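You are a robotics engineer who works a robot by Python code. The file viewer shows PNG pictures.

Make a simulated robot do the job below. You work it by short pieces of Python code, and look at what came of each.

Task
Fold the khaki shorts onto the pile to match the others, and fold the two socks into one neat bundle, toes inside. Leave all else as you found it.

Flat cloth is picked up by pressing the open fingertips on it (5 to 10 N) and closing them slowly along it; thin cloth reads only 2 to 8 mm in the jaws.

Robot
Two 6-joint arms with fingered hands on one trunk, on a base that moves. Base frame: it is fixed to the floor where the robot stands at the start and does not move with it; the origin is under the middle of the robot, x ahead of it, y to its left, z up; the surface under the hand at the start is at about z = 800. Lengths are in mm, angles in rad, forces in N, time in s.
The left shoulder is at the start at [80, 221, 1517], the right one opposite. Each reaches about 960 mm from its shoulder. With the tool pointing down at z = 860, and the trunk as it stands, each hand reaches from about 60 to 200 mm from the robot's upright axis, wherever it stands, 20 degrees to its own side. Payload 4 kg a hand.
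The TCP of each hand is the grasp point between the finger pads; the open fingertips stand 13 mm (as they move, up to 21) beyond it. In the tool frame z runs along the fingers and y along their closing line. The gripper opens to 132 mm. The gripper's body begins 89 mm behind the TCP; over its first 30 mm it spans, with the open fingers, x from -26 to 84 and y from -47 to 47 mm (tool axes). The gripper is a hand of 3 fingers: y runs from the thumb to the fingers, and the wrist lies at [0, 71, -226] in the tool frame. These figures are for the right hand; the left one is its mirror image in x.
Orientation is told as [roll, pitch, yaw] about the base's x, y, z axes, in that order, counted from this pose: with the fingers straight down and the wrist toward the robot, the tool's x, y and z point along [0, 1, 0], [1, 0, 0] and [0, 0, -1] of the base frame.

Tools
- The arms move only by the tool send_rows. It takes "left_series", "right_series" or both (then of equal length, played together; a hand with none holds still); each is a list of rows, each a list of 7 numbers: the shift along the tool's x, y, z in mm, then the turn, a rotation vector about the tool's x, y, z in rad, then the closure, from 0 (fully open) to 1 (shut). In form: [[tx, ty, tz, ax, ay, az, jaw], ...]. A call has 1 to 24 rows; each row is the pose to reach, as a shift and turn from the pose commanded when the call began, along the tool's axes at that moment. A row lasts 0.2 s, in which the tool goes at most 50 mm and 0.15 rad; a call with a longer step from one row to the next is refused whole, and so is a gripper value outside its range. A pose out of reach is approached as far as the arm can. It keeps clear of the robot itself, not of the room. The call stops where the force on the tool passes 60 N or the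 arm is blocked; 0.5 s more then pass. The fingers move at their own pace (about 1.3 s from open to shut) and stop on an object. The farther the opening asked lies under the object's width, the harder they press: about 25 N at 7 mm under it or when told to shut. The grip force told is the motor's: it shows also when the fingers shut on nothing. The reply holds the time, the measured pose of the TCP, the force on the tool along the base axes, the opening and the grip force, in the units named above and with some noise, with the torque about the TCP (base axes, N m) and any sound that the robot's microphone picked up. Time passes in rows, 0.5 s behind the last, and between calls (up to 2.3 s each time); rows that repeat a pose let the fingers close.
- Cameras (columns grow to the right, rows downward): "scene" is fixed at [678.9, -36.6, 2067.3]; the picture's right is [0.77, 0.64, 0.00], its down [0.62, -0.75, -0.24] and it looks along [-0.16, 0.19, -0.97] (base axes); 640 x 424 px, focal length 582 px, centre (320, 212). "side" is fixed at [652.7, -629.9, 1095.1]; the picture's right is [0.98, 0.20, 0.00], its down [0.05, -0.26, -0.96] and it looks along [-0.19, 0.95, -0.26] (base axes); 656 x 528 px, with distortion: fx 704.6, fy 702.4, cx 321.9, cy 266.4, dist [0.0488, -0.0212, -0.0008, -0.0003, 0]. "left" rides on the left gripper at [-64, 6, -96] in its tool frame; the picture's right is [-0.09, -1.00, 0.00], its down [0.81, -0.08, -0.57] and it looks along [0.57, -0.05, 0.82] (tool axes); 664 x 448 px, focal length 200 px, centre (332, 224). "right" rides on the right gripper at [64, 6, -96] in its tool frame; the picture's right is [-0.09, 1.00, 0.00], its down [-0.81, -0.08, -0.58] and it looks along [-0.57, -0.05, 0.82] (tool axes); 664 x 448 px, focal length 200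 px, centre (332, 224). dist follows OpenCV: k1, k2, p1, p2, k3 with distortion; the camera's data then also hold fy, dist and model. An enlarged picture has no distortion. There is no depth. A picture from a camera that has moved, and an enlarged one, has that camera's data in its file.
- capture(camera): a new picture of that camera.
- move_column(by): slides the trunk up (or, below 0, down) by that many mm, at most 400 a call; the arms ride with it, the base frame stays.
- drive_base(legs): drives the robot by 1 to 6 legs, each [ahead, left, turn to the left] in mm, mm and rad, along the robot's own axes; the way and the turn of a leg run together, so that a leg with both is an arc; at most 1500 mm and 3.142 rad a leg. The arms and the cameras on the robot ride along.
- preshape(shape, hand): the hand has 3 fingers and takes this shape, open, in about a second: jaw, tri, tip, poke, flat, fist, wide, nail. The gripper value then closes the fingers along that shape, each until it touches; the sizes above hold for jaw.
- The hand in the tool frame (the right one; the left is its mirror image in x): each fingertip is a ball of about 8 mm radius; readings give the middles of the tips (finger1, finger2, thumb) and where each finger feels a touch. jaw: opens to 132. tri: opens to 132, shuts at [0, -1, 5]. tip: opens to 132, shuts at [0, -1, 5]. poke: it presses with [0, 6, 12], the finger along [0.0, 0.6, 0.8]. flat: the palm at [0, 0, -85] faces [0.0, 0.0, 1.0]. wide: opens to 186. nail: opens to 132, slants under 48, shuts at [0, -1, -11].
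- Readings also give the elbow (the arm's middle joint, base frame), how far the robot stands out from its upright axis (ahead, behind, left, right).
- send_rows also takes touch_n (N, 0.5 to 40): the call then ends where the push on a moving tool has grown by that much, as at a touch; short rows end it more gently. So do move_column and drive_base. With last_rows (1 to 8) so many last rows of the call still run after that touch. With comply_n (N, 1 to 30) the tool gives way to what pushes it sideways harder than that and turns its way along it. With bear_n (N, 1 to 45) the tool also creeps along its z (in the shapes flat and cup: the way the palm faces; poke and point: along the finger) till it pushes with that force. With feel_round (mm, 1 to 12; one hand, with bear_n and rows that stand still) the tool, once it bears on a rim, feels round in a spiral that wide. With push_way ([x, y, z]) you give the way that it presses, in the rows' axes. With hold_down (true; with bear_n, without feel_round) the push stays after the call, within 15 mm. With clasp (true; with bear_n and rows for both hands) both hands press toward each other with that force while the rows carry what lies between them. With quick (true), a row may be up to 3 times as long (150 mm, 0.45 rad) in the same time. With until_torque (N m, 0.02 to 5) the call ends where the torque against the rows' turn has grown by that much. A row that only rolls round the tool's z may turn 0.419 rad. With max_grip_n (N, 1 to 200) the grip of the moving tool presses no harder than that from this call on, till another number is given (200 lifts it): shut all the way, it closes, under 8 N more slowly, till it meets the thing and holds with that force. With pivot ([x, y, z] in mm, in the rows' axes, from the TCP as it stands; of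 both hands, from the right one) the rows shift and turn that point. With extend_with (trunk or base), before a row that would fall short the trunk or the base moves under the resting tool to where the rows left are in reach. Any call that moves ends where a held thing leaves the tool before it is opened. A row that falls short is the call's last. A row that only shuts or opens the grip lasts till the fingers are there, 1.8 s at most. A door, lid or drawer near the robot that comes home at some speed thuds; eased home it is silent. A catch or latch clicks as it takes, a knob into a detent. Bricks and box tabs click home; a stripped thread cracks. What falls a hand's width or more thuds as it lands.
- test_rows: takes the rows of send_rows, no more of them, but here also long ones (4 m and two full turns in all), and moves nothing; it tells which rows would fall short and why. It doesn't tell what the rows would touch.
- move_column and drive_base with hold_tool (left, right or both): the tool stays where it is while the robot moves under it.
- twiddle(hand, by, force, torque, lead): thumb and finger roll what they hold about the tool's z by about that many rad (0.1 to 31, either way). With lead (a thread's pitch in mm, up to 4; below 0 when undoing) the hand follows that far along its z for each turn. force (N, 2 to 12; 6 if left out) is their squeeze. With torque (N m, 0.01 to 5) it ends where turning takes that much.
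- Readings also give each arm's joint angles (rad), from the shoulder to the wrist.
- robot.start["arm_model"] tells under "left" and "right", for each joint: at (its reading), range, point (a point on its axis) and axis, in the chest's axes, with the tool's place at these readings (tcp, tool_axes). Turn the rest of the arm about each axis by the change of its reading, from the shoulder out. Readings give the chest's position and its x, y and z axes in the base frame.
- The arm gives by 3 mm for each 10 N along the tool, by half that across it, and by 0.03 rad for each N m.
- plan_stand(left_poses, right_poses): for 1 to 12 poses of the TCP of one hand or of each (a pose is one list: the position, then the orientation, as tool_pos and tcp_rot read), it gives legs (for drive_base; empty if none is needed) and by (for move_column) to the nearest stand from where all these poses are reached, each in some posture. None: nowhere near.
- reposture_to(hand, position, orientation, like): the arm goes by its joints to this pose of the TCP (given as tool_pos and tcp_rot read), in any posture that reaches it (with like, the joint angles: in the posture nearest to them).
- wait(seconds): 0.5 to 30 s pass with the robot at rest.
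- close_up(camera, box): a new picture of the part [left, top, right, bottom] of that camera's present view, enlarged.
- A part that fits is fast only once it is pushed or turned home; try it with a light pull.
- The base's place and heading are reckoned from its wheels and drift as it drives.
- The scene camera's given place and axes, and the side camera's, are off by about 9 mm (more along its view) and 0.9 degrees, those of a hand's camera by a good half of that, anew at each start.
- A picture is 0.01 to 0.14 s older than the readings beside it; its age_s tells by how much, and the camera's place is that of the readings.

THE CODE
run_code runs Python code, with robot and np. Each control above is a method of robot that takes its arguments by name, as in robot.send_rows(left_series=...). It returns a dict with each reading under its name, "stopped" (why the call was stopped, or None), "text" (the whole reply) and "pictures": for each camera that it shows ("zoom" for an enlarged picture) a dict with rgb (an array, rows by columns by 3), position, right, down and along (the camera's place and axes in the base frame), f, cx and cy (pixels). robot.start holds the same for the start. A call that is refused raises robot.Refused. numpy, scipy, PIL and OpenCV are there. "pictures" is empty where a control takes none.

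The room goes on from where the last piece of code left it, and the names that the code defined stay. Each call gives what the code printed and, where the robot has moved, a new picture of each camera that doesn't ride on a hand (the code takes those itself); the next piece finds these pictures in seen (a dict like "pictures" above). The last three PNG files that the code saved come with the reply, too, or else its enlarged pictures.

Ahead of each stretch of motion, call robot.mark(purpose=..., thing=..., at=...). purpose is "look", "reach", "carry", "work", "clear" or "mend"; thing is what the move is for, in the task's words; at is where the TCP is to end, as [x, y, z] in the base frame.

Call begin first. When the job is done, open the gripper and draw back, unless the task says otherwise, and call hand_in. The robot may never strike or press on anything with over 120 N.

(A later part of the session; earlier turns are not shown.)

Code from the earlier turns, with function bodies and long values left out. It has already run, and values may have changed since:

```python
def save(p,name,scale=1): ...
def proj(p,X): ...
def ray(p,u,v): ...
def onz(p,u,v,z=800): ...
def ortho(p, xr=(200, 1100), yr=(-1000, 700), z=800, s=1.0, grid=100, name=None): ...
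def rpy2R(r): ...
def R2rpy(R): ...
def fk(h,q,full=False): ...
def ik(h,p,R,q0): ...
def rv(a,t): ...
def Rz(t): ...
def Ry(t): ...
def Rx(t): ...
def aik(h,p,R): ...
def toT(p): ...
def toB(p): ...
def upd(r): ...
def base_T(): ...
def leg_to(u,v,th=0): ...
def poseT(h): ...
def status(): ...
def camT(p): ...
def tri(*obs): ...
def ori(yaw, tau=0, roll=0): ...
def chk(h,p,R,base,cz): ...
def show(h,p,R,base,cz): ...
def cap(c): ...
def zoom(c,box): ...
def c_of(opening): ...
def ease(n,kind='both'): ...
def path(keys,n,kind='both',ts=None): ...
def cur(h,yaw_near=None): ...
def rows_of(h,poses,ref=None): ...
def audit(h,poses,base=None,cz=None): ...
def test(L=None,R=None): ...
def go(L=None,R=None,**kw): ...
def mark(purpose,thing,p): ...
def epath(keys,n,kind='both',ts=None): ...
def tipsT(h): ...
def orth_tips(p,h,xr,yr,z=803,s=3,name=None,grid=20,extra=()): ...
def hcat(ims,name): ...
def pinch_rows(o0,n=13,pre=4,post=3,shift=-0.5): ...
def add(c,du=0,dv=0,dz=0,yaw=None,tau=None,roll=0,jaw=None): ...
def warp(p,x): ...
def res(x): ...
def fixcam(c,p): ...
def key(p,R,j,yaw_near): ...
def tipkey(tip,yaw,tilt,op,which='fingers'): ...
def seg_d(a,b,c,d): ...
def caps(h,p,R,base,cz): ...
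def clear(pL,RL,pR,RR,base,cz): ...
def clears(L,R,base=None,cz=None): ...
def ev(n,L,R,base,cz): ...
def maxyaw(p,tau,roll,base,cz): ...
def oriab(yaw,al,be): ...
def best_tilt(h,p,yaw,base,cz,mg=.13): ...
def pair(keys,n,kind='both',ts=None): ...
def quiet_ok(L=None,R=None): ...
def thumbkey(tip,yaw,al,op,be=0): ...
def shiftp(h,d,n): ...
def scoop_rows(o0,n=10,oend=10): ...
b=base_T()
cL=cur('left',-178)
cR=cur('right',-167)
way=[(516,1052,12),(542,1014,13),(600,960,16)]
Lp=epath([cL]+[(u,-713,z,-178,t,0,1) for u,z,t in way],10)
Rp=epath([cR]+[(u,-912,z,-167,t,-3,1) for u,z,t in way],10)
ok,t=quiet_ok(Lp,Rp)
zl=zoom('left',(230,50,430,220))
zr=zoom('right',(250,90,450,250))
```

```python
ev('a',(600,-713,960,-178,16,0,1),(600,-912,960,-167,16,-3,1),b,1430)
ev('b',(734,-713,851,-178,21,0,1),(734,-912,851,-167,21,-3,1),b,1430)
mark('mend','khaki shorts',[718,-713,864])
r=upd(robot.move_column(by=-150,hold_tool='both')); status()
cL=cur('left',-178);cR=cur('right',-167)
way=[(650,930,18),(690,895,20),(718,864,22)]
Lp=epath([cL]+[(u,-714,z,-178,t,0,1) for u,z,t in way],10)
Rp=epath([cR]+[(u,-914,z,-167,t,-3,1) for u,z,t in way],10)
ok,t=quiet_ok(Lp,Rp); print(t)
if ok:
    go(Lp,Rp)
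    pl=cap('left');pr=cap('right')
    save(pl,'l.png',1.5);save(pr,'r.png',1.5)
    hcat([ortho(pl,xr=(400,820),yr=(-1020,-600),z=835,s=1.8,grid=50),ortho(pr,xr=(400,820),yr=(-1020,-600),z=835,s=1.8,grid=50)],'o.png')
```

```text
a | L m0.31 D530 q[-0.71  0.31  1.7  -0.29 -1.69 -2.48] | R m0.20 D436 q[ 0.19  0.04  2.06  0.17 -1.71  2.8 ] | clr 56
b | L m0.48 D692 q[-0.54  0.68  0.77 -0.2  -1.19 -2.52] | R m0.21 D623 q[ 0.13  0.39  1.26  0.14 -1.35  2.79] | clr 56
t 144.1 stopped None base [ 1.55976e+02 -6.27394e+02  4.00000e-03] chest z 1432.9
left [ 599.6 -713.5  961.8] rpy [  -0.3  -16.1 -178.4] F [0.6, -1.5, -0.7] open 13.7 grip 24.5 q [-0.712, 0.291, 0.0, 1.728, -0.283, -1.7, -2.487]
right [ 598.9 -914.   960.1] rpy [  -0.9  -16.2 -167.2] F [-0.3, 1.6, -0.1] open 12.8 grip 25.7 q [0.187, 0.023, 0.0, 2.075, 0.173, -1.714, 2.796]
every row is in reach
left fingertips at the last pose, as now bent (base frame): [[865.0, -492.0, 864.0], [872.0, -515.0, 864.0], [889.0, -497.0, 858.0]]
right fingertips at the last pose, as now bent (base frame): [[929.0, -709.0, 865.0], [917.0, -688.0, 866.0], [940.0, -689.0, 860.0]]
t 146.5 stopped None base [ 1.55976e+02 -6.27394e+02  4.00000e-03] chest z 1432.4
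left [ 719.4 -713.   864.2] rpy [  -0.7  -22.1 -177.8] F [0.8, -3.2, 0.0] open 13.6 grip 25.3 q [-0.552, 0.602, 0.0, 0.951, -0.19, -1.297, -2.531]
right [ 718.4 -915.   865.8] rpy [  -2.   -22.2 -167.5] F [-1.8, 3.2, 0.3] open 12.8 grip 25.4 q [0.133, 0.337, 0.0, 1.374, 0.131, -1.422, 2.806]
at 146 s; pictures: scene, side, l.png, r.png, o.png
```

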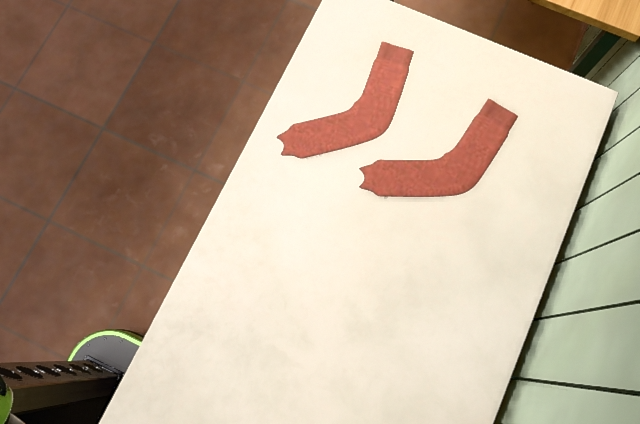

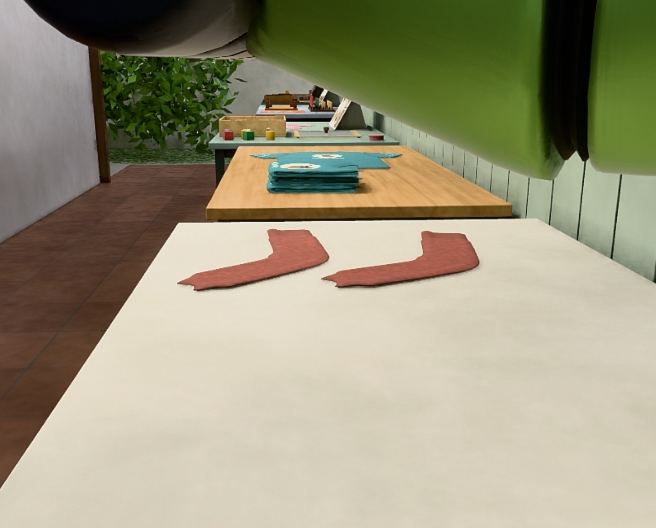

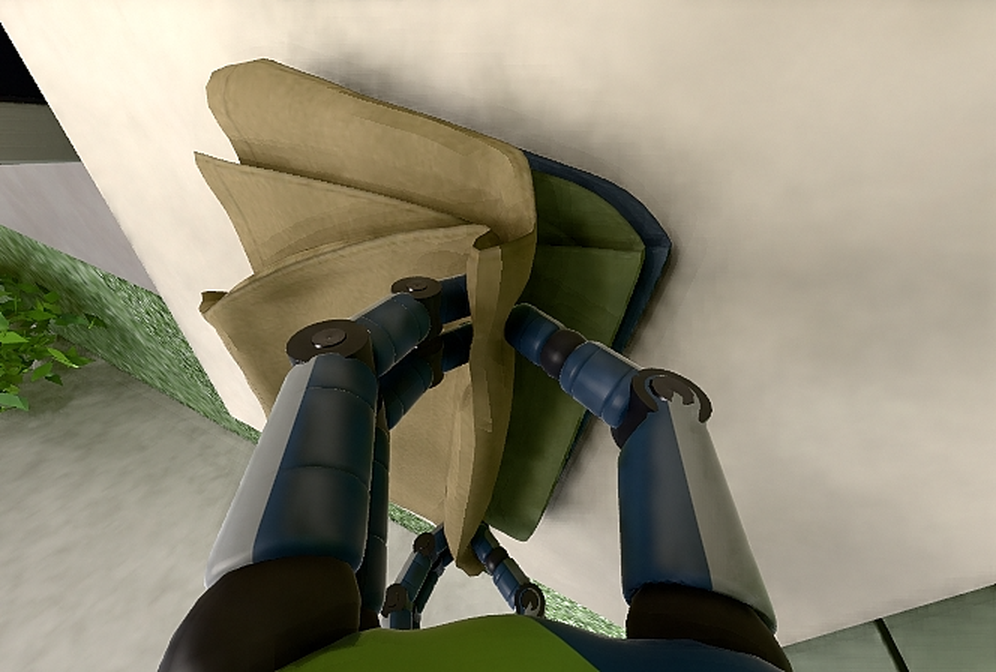

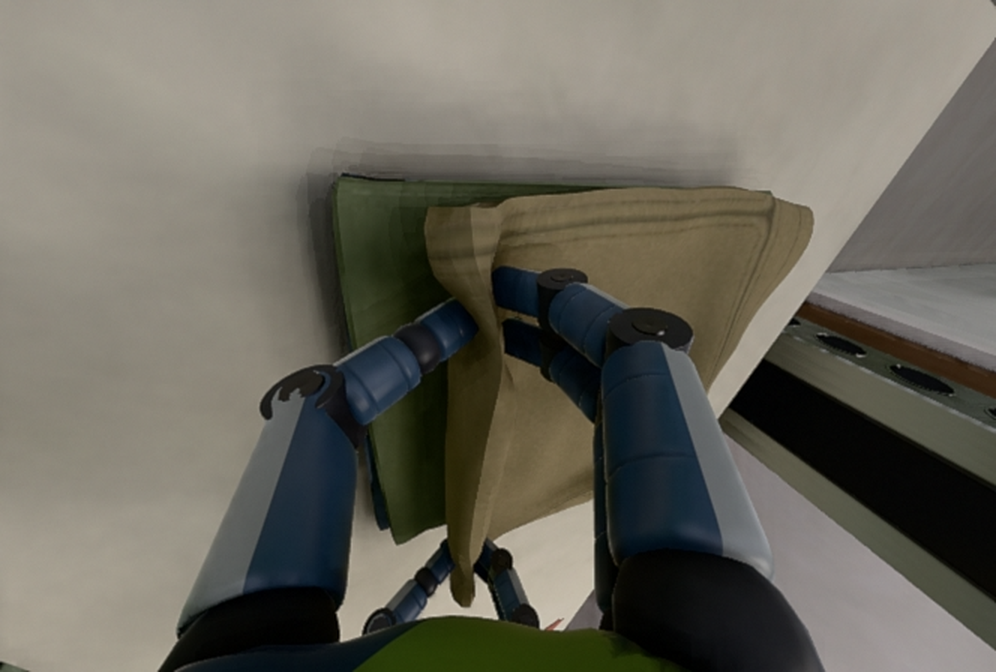

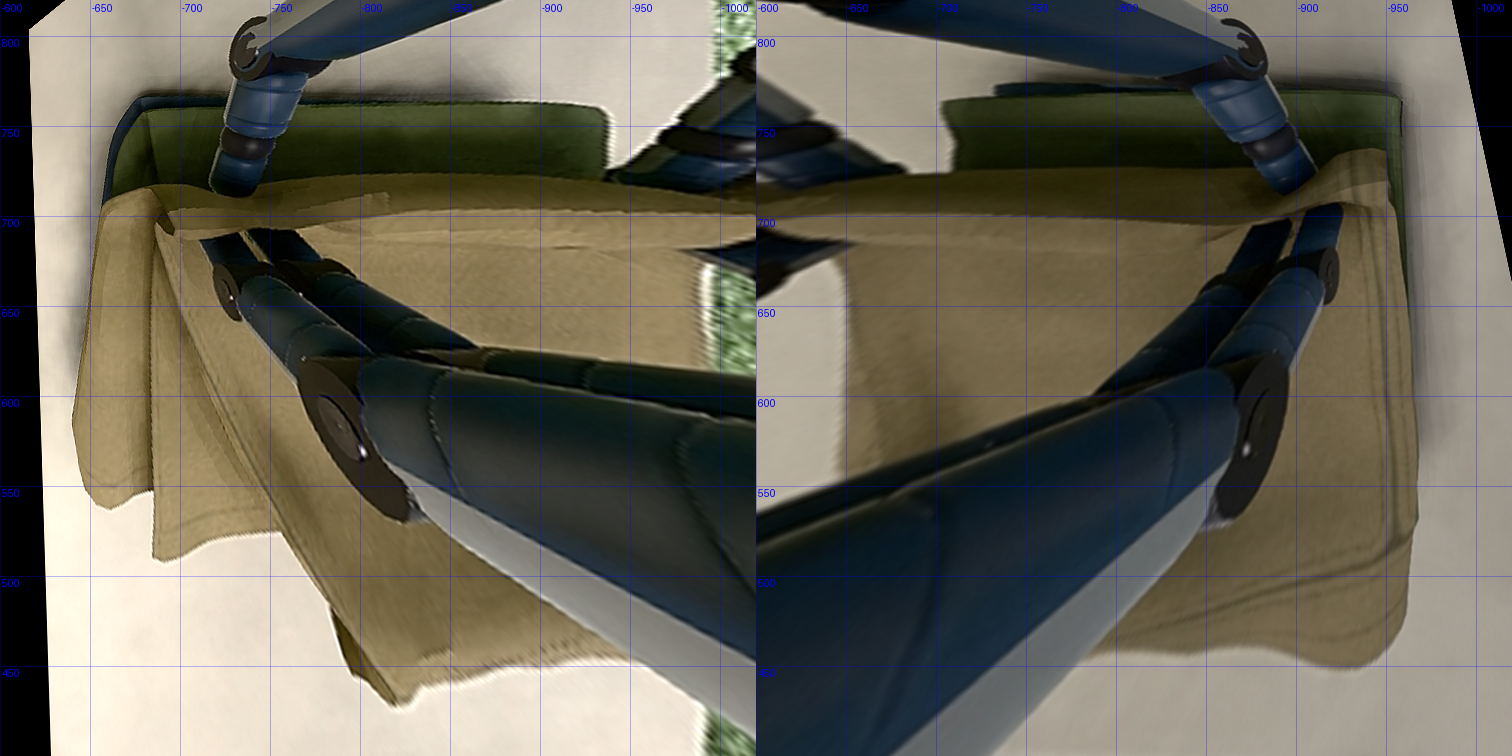

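```python
zl=zoom('left',(110,20,290,230)); zr=zoom('right',(400,100,560,230))
save(zl,'l.png',1.5);save(zr,'r.png',1.5)
print(pl['position'],pr['position'])
```

```text
[ 745.25394664 -650.26105227  957.27967   ] [ 759.99639165 -971.43472011  956.1499    ]
at 146 s; pictures: l.png, r.png
```

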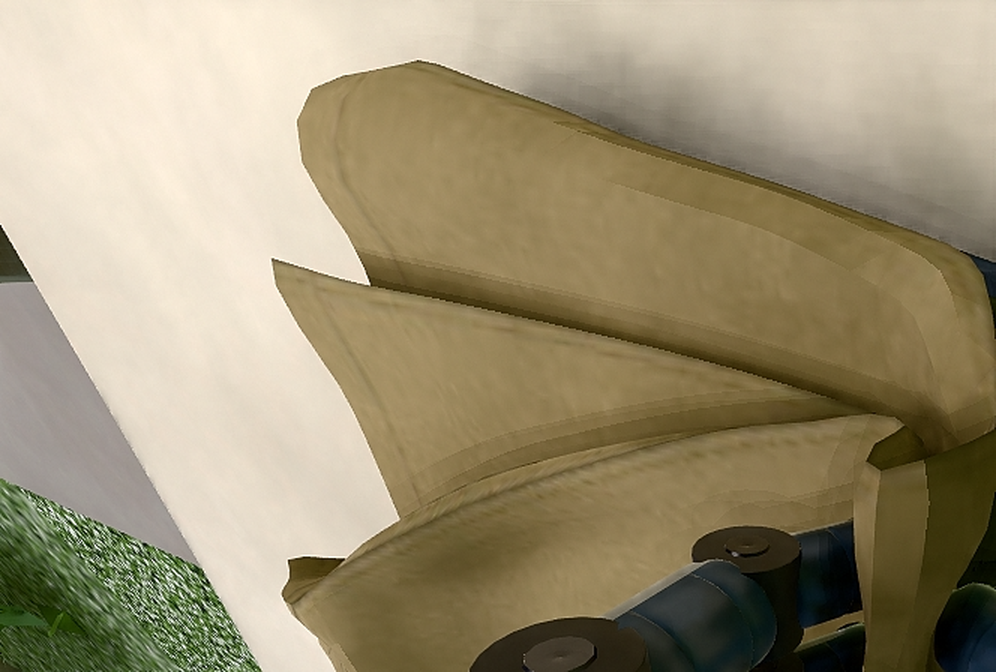

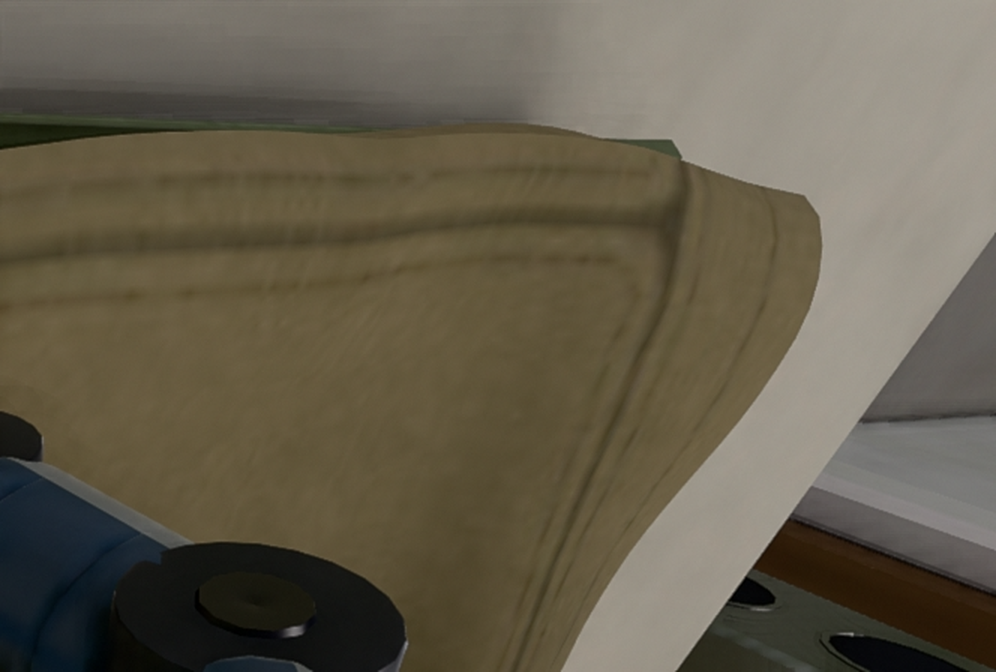

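```python
cL=cur('left',-178);cR=cur('right',-167)
Lp=epath([cL,(737,-714,854,-178,23,0,1)],3)
Rp=epath([cR,(737,-915,854,-167,23,-3,1)],3)
mark('mend','khaki shorts',[737,-714,854])
go(Lp,Rp)
pl=cap('left');pr=cap('right')
zl=zoom('left',(90,20,450,260)); zr=zoom('right',(220,70,580,310))
save(zl,'l.png',1.5);save(zr,'r.png',1.5)
hcat([ortho(pl,xr=(400,820),yr=(-1020,-600),z=838,s=1.8,grid=50),ortho(pr,xr=(400,820),yr=(-1020,-600),z=838,s=1.8,grid=50)],'o.png')
```

```text
t 147.5 stopped None base [ 1.55879e+02 -6.27368e+02  4.00000e-03] chest z 1432.9
left [ 735.4 -714.4  854.6] rpy [  -1.2  -22.9 -177.7] F [-1.5, -1.9, 1.9] open 13.3 grip 25.2 q [-0.539, 0.689, 0.0, 0.768, -0.188, -1.215, -2.529]
right [ 735.1 -915.4  853.1] rpy [  -2.2  -23.1 -167. ] F [-2.4, 0.9, 1.9] open 12.8 grip 25.0 q [0.127, 0.401, 0.0, 1.244, 0.129, -1.379, 2.8]
at 148 s; pictures: scene, side, l.png, r.png, o.png
```

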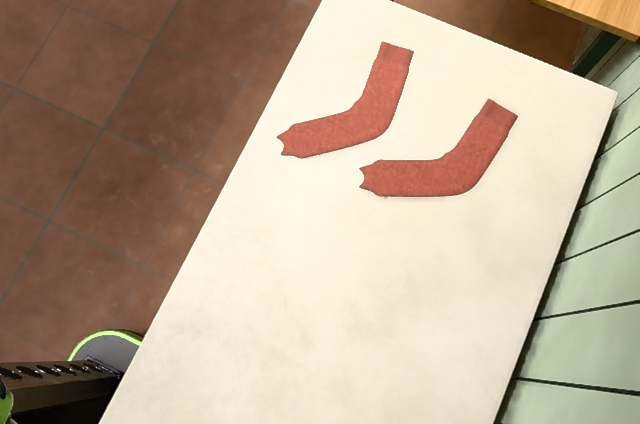

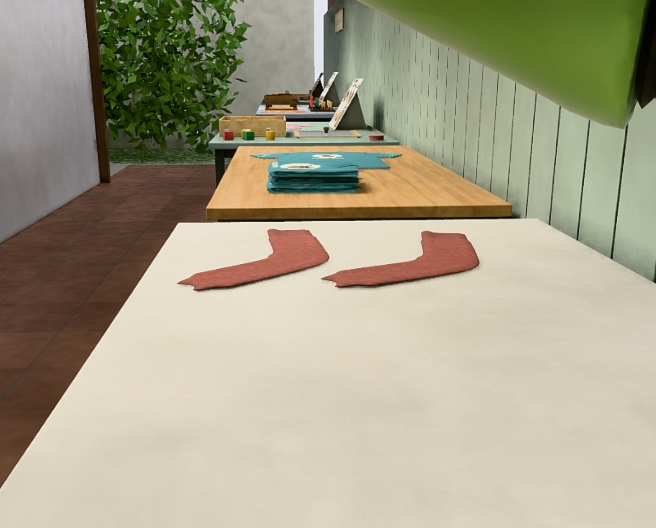

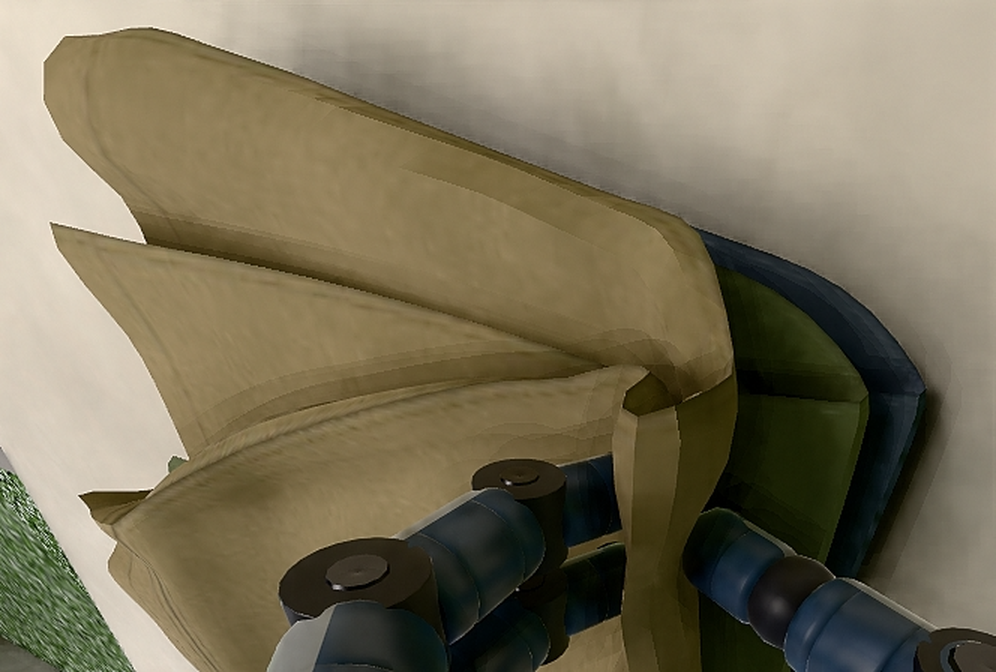

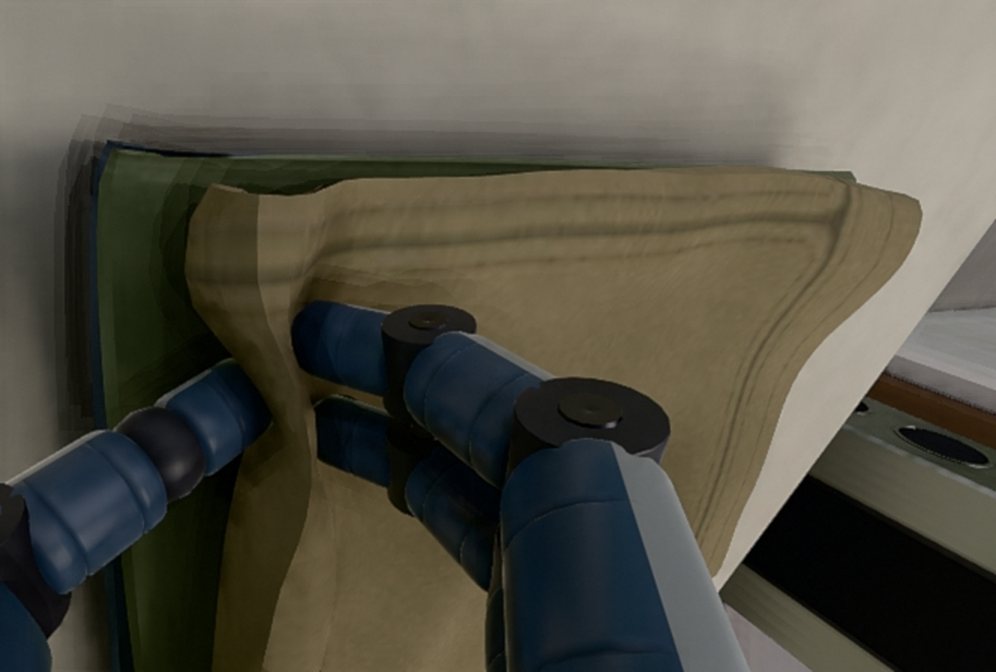

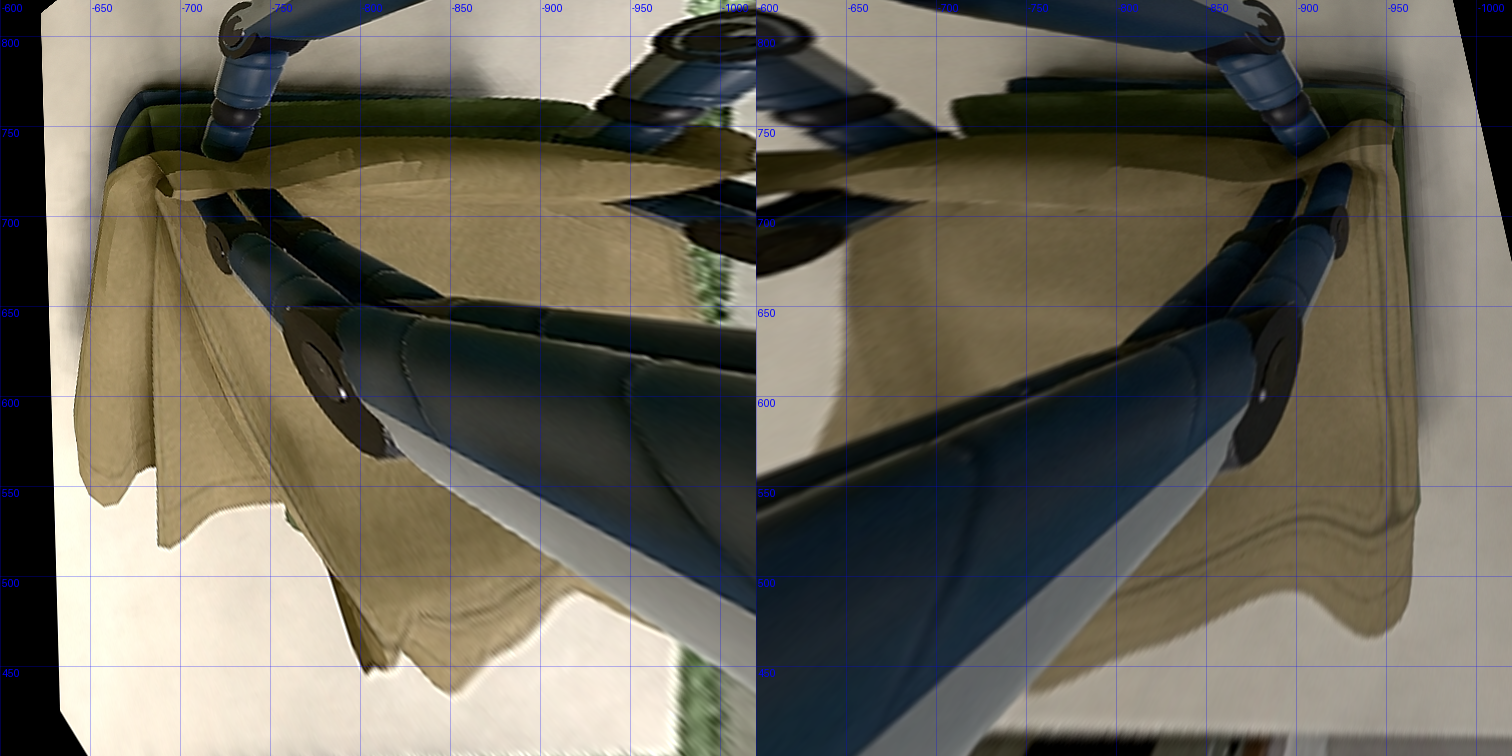

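```python
cL=cur('left',-178);cR=cur('right',-167)
def rel(c,v,yaw,roll):
    return path([c,(748,v,861,yaw,20,roll,c_of(40)),(765,v,871,yaw,16,roll,c_of(70)),(778,v,900,yaw,12,roll,c_of(75)),(770,v,950,yaw,8,roll,c_of(75)),(735,v,985,yaw,5,roll,c_of(75))],14,'both',ts=[0,3,5.5,7.5,9.5,12])
Lp=rel(cL,-714,-178,0);Rp=rel(cR,-915,-167,-3)
for p,R,j in Lp[:9]:
    o=132*(1-j); print(np.round(p),round(j,2),'thumb',np.round(p+R@[0,-max(o,13)/2-9.5,4]),'fing',np.round(p+R@[0,max(o,13)/2+8,5]))
ok,t=quiet_ok(Lp,Rp); print(t)
```

```text
[ 736. -714.  855.] 0.97 thumb [ 749. -714.  845.] fing [ 721. -715.  856.]
[ 738. -714.  856.] 0.91 thumb [ 751. -714.  846.] fing [ 723. -715.  857.]
[ 742. -714.  858.] 0.82 thumb [ 760. -713.  846.] fing [ 722. -715.  860.]
[ 747. -714.  860.] 0.72 thumb [ 772. -713.  847.] fing [ 720. -715.  865.]
[ 753. -714.  864.] 0.6 thumb [ 786. -713.  848.] fing [ 719. -715.  870.]
[ 761. -714.  868.] 0.5 thumb [ 801. -713.  852.] fing [ 720. -715.  875.]
[ 769. -714.  876.] 0.46 thumb [ 812. -712.  860.] fing [ 725. -716.  882.]
[ 777. -714.  892.] 0.43 thumb [ 822. -712.  878.] fing [ 732. -716.  897.]
[ 777. -714.  915.] 0.43 thumb [ 822. -712.  902.] fing [ 731. -716.  918.]
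every row is in reach
left fingertips at the last pose, as now bent (base frame): [[882.0, -487.0, 980.0], [889.0, -510.0, 980.0], [907.0, -492.0, 981.0]]
right fingertips at the last pose, as now bent (base frame): [[947.0, -704.0, 983.0], [934.0, -683.0, 981.0], [959.0, -684.0, 983.0]]
at 148 s; pictures: scene, side
```

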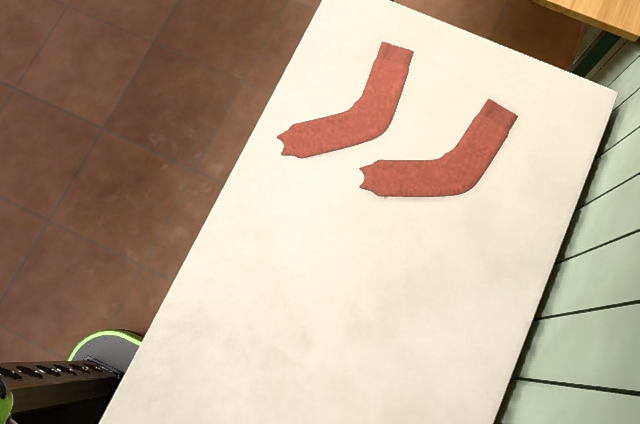

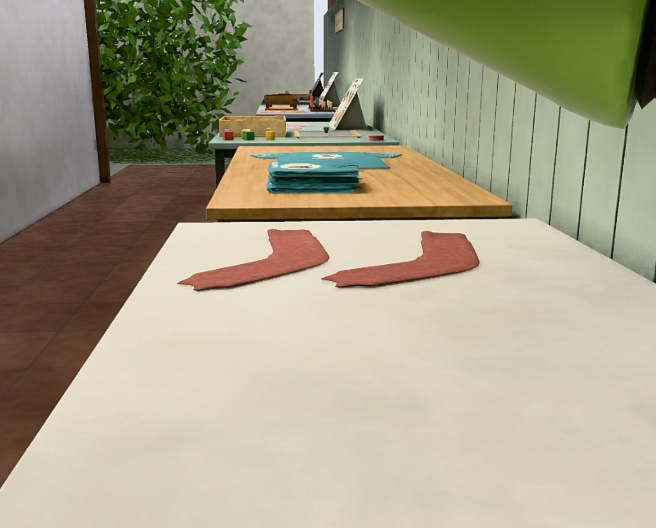

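```python
def rel1(c,v,yaw,roll):
    return path([c,(748,v,860,yaw,20,roll,c_of(40)),(768,v,868,yaw,16,roll,c_of(75))],6,'both',ts=[0,3,6])
Lp=rel1(cL,-714,-178,0);Rp=rel1(cR,-915,-167,-3)
mark('clear','khaki shorts',[768,-714,868])
go(Lp,Rp)
pl=cap('left');pr=cap('right')
save(pl,'l.png',1.5);save(pr,'r.png',1.5)
hcat([orth_tips(pl,'left',(400,860),(-1020,-600),z=845,s=1.7,grid=50),orth_tips(pr,'right',(400,860),(-1020,-600),z=845,s=1.7,grid=50)],'o.png')
```

```text
t 149.3 stopped None base [ 1.55976e+02 -6.27394e+02  4.00000e-03] chest z 1433.8
left [ 768.4 -713.8  867.2] rpy [  -0.5  -15.8 -177.9] F [-0.1, 0.2, -0.1] open 74.6 grip 0.0 q [-0.532, 0.689, 0.0, 0.808, -0.25, -1.15, -2.515]
right [ 769.5 -915.7  866.1] rpy [  -0.7  -16.5 -167.4] F [0.0, 0.2, -0.6] open 74.3 grip 0.1 q [0.127, 0.412, 0.0, 1.272, 0.15, -1.297, 2.789]
at 149 s; pictures: scene, side, l.png, r.png, o.png
```

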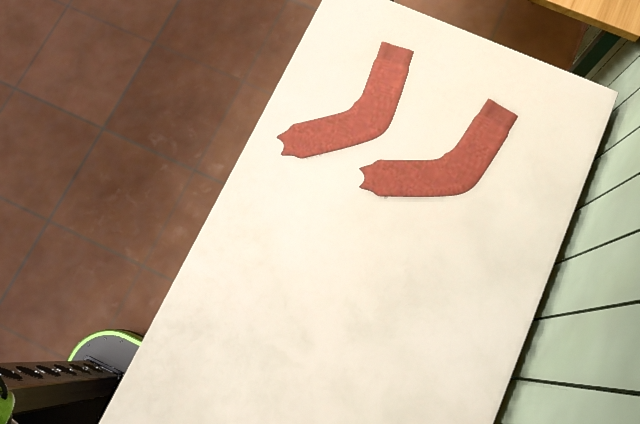

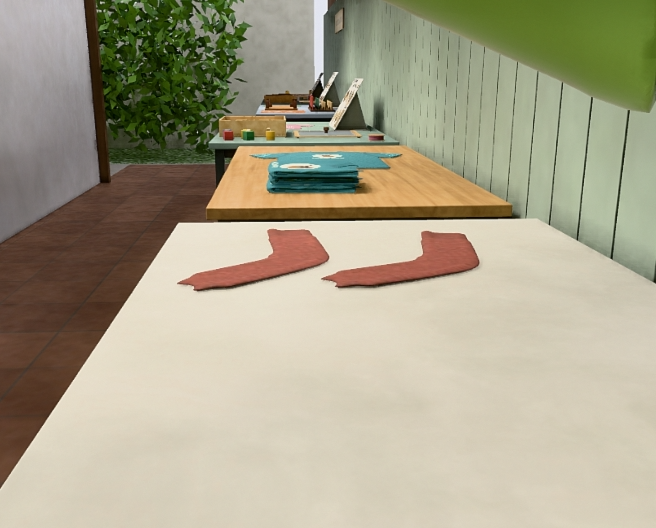

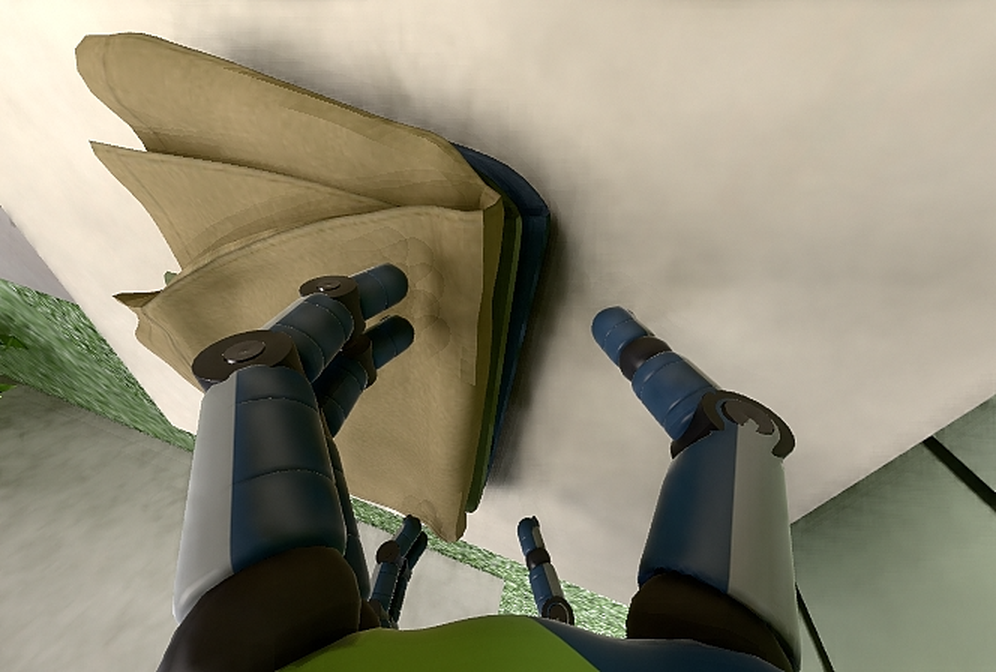

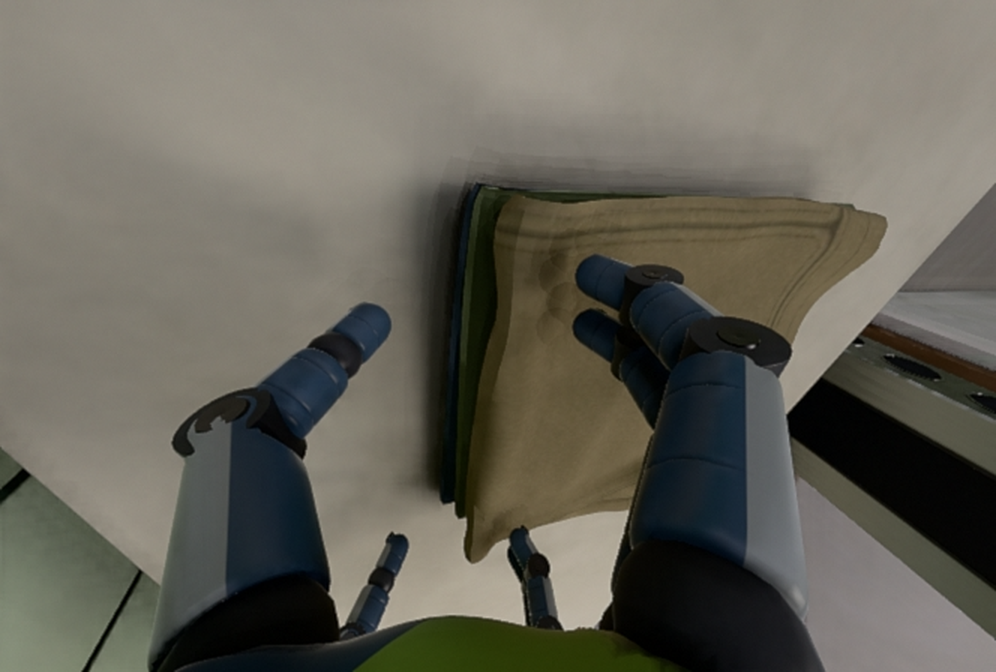

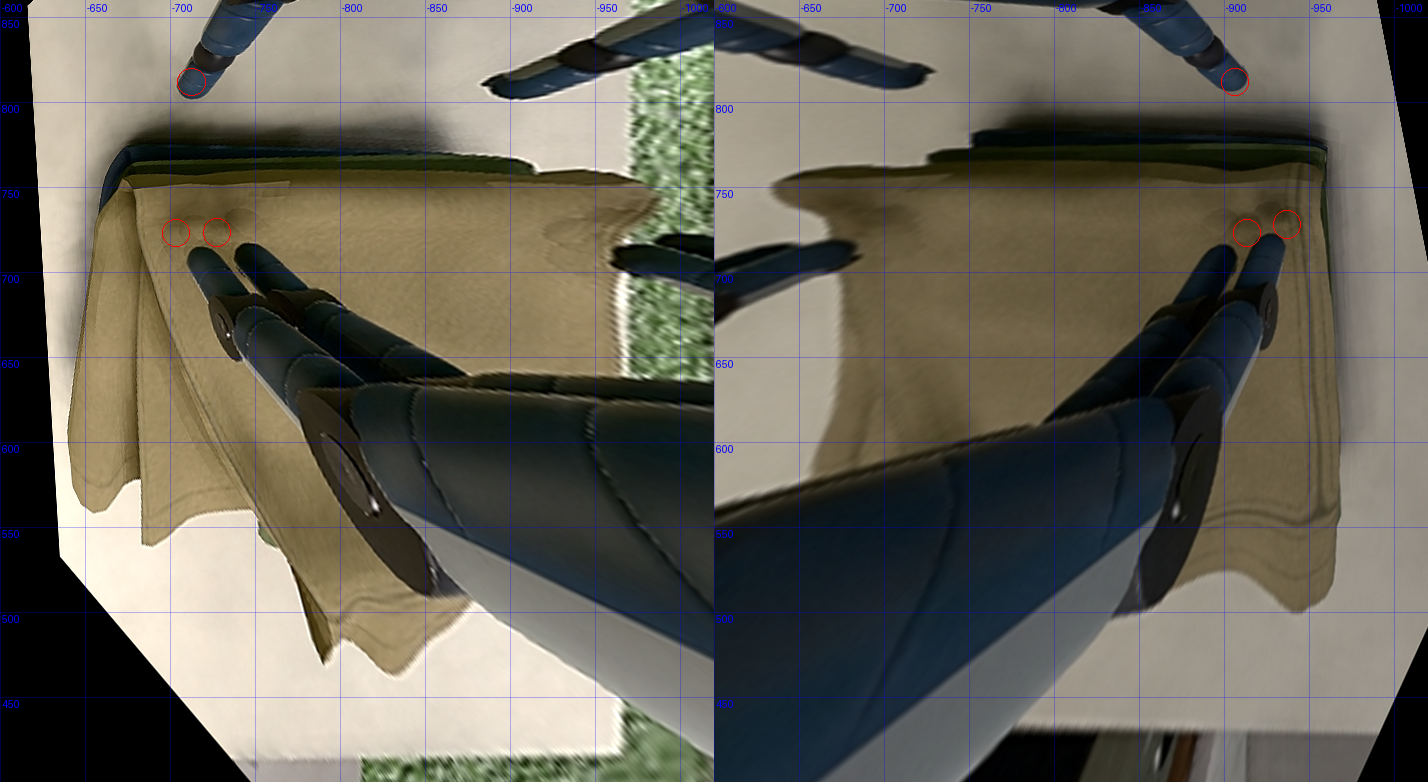

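```python
for (u,z,t) in [(520,980,0),(480,980,0),(480,960,-10),(450,950,-15)]:
    ev(str((u,z,t)),(u,-680,z,-178,t,0,1),(u,-915,z,-167,t,0,1),b,1433)
cL=cur('left',-178);cR=cur('right',-167)
j=c_of(75)
Lp=epath([cL,(768,-714,905,-178,13,0,j),(700,-705,965,-178,6,0,j),(480,-680,960,-178,-8,0,j)],12)
Rp=epath([cR,(768,-915,905,-167,13,0,j),(700,-915,965,-167,6,0,j),(480,-915,960,-167,-8,0,j)],12)
ok,t=quiet_ok(Lp,Rp); print(t)
```

```text
(520, 980, 0) | L m0.36 D418 q[-0.91  0.01  2.12 -0.55 -1.65 -2.38] | R m0.14 D325 q[ 0.37 -0.32  2.42  0.37 -1.5   2.64] | clr 104
(480, 980, 0) | L m0.31 D399 q[-1.01 -0.05  2.18 -0.59 -1.7  -2.31] | R m0.07 D300 q[ 0.44 -0.44  2.5   0.41 -1.49  2.56] | clr 103
(480, 960, -10) | L m0.41 D406 q[-1.11 -0.14  2.16 -0.77 -1.56 -2.18] | R m0.09 D308 q[ 0.54 -0.58  2.47  0.57 -1.22  2.35] | clr 90
(450, 950, -15) | L m0.41 D406 q[-1.26 -0.21  2.16 -0.9  -1.56 -2.03] | R m0.09 D308 q[ 0.74 -0.73  2.47  0.78 -1.17  2.06] | clr 58
right hand would fall short: row 10, 11, 12 (row 10: the arm would meet the robot's body; short by 19.0 mm and 0.017 rad; no clear posture reaches the last pose from here; it does with the base 71.0 mm ahead and 71.0 to the left; it does with the tool turned by [-0.244, 0.07, -0.035] rad about the base axes; with extend_with the robot looks for a place from which the rows are in reach)
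left fingertips at the last pose, as now bent (base frame): [[598.0, -532.0, 948.0], [605.0, -555.0, 947.0], [687.0, -517.0, 962.0]]
right fingertips at the last pose, as now bent (base frame): [[670.0, -787.0, 949.0], [659.0, -766.0, 948.0], [744.0, -734.0, 962.0]]
at 149 s; pictures: scene, side
```

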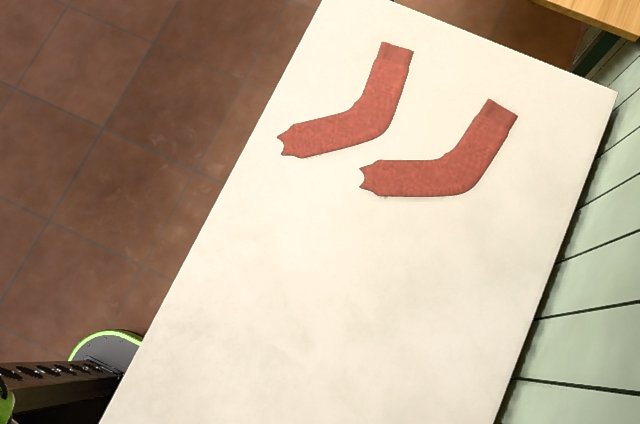

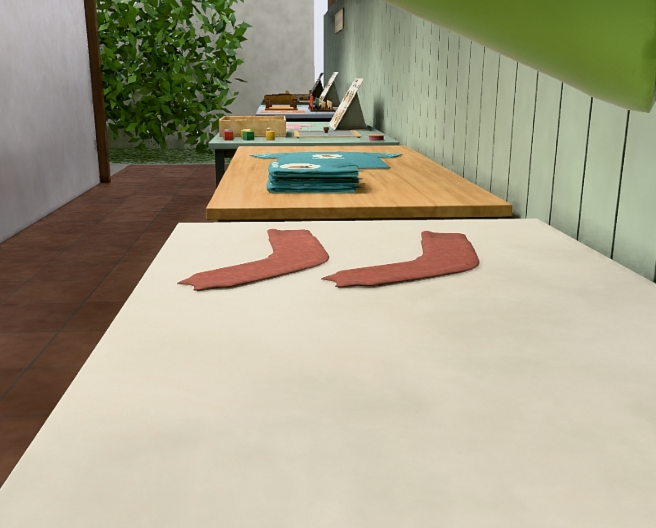

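```python
ps=zoom('scene',(250,20,550,220))
ortho(ps,xr=(280,880),yr=(80,620),z=803,s=2,grid=50,name='o.png')
pd=zoom('side',(160,200,500,320)); save(pd,'s.png',2)
```

```text
at 149 s; pictures: o.png, s.png
```

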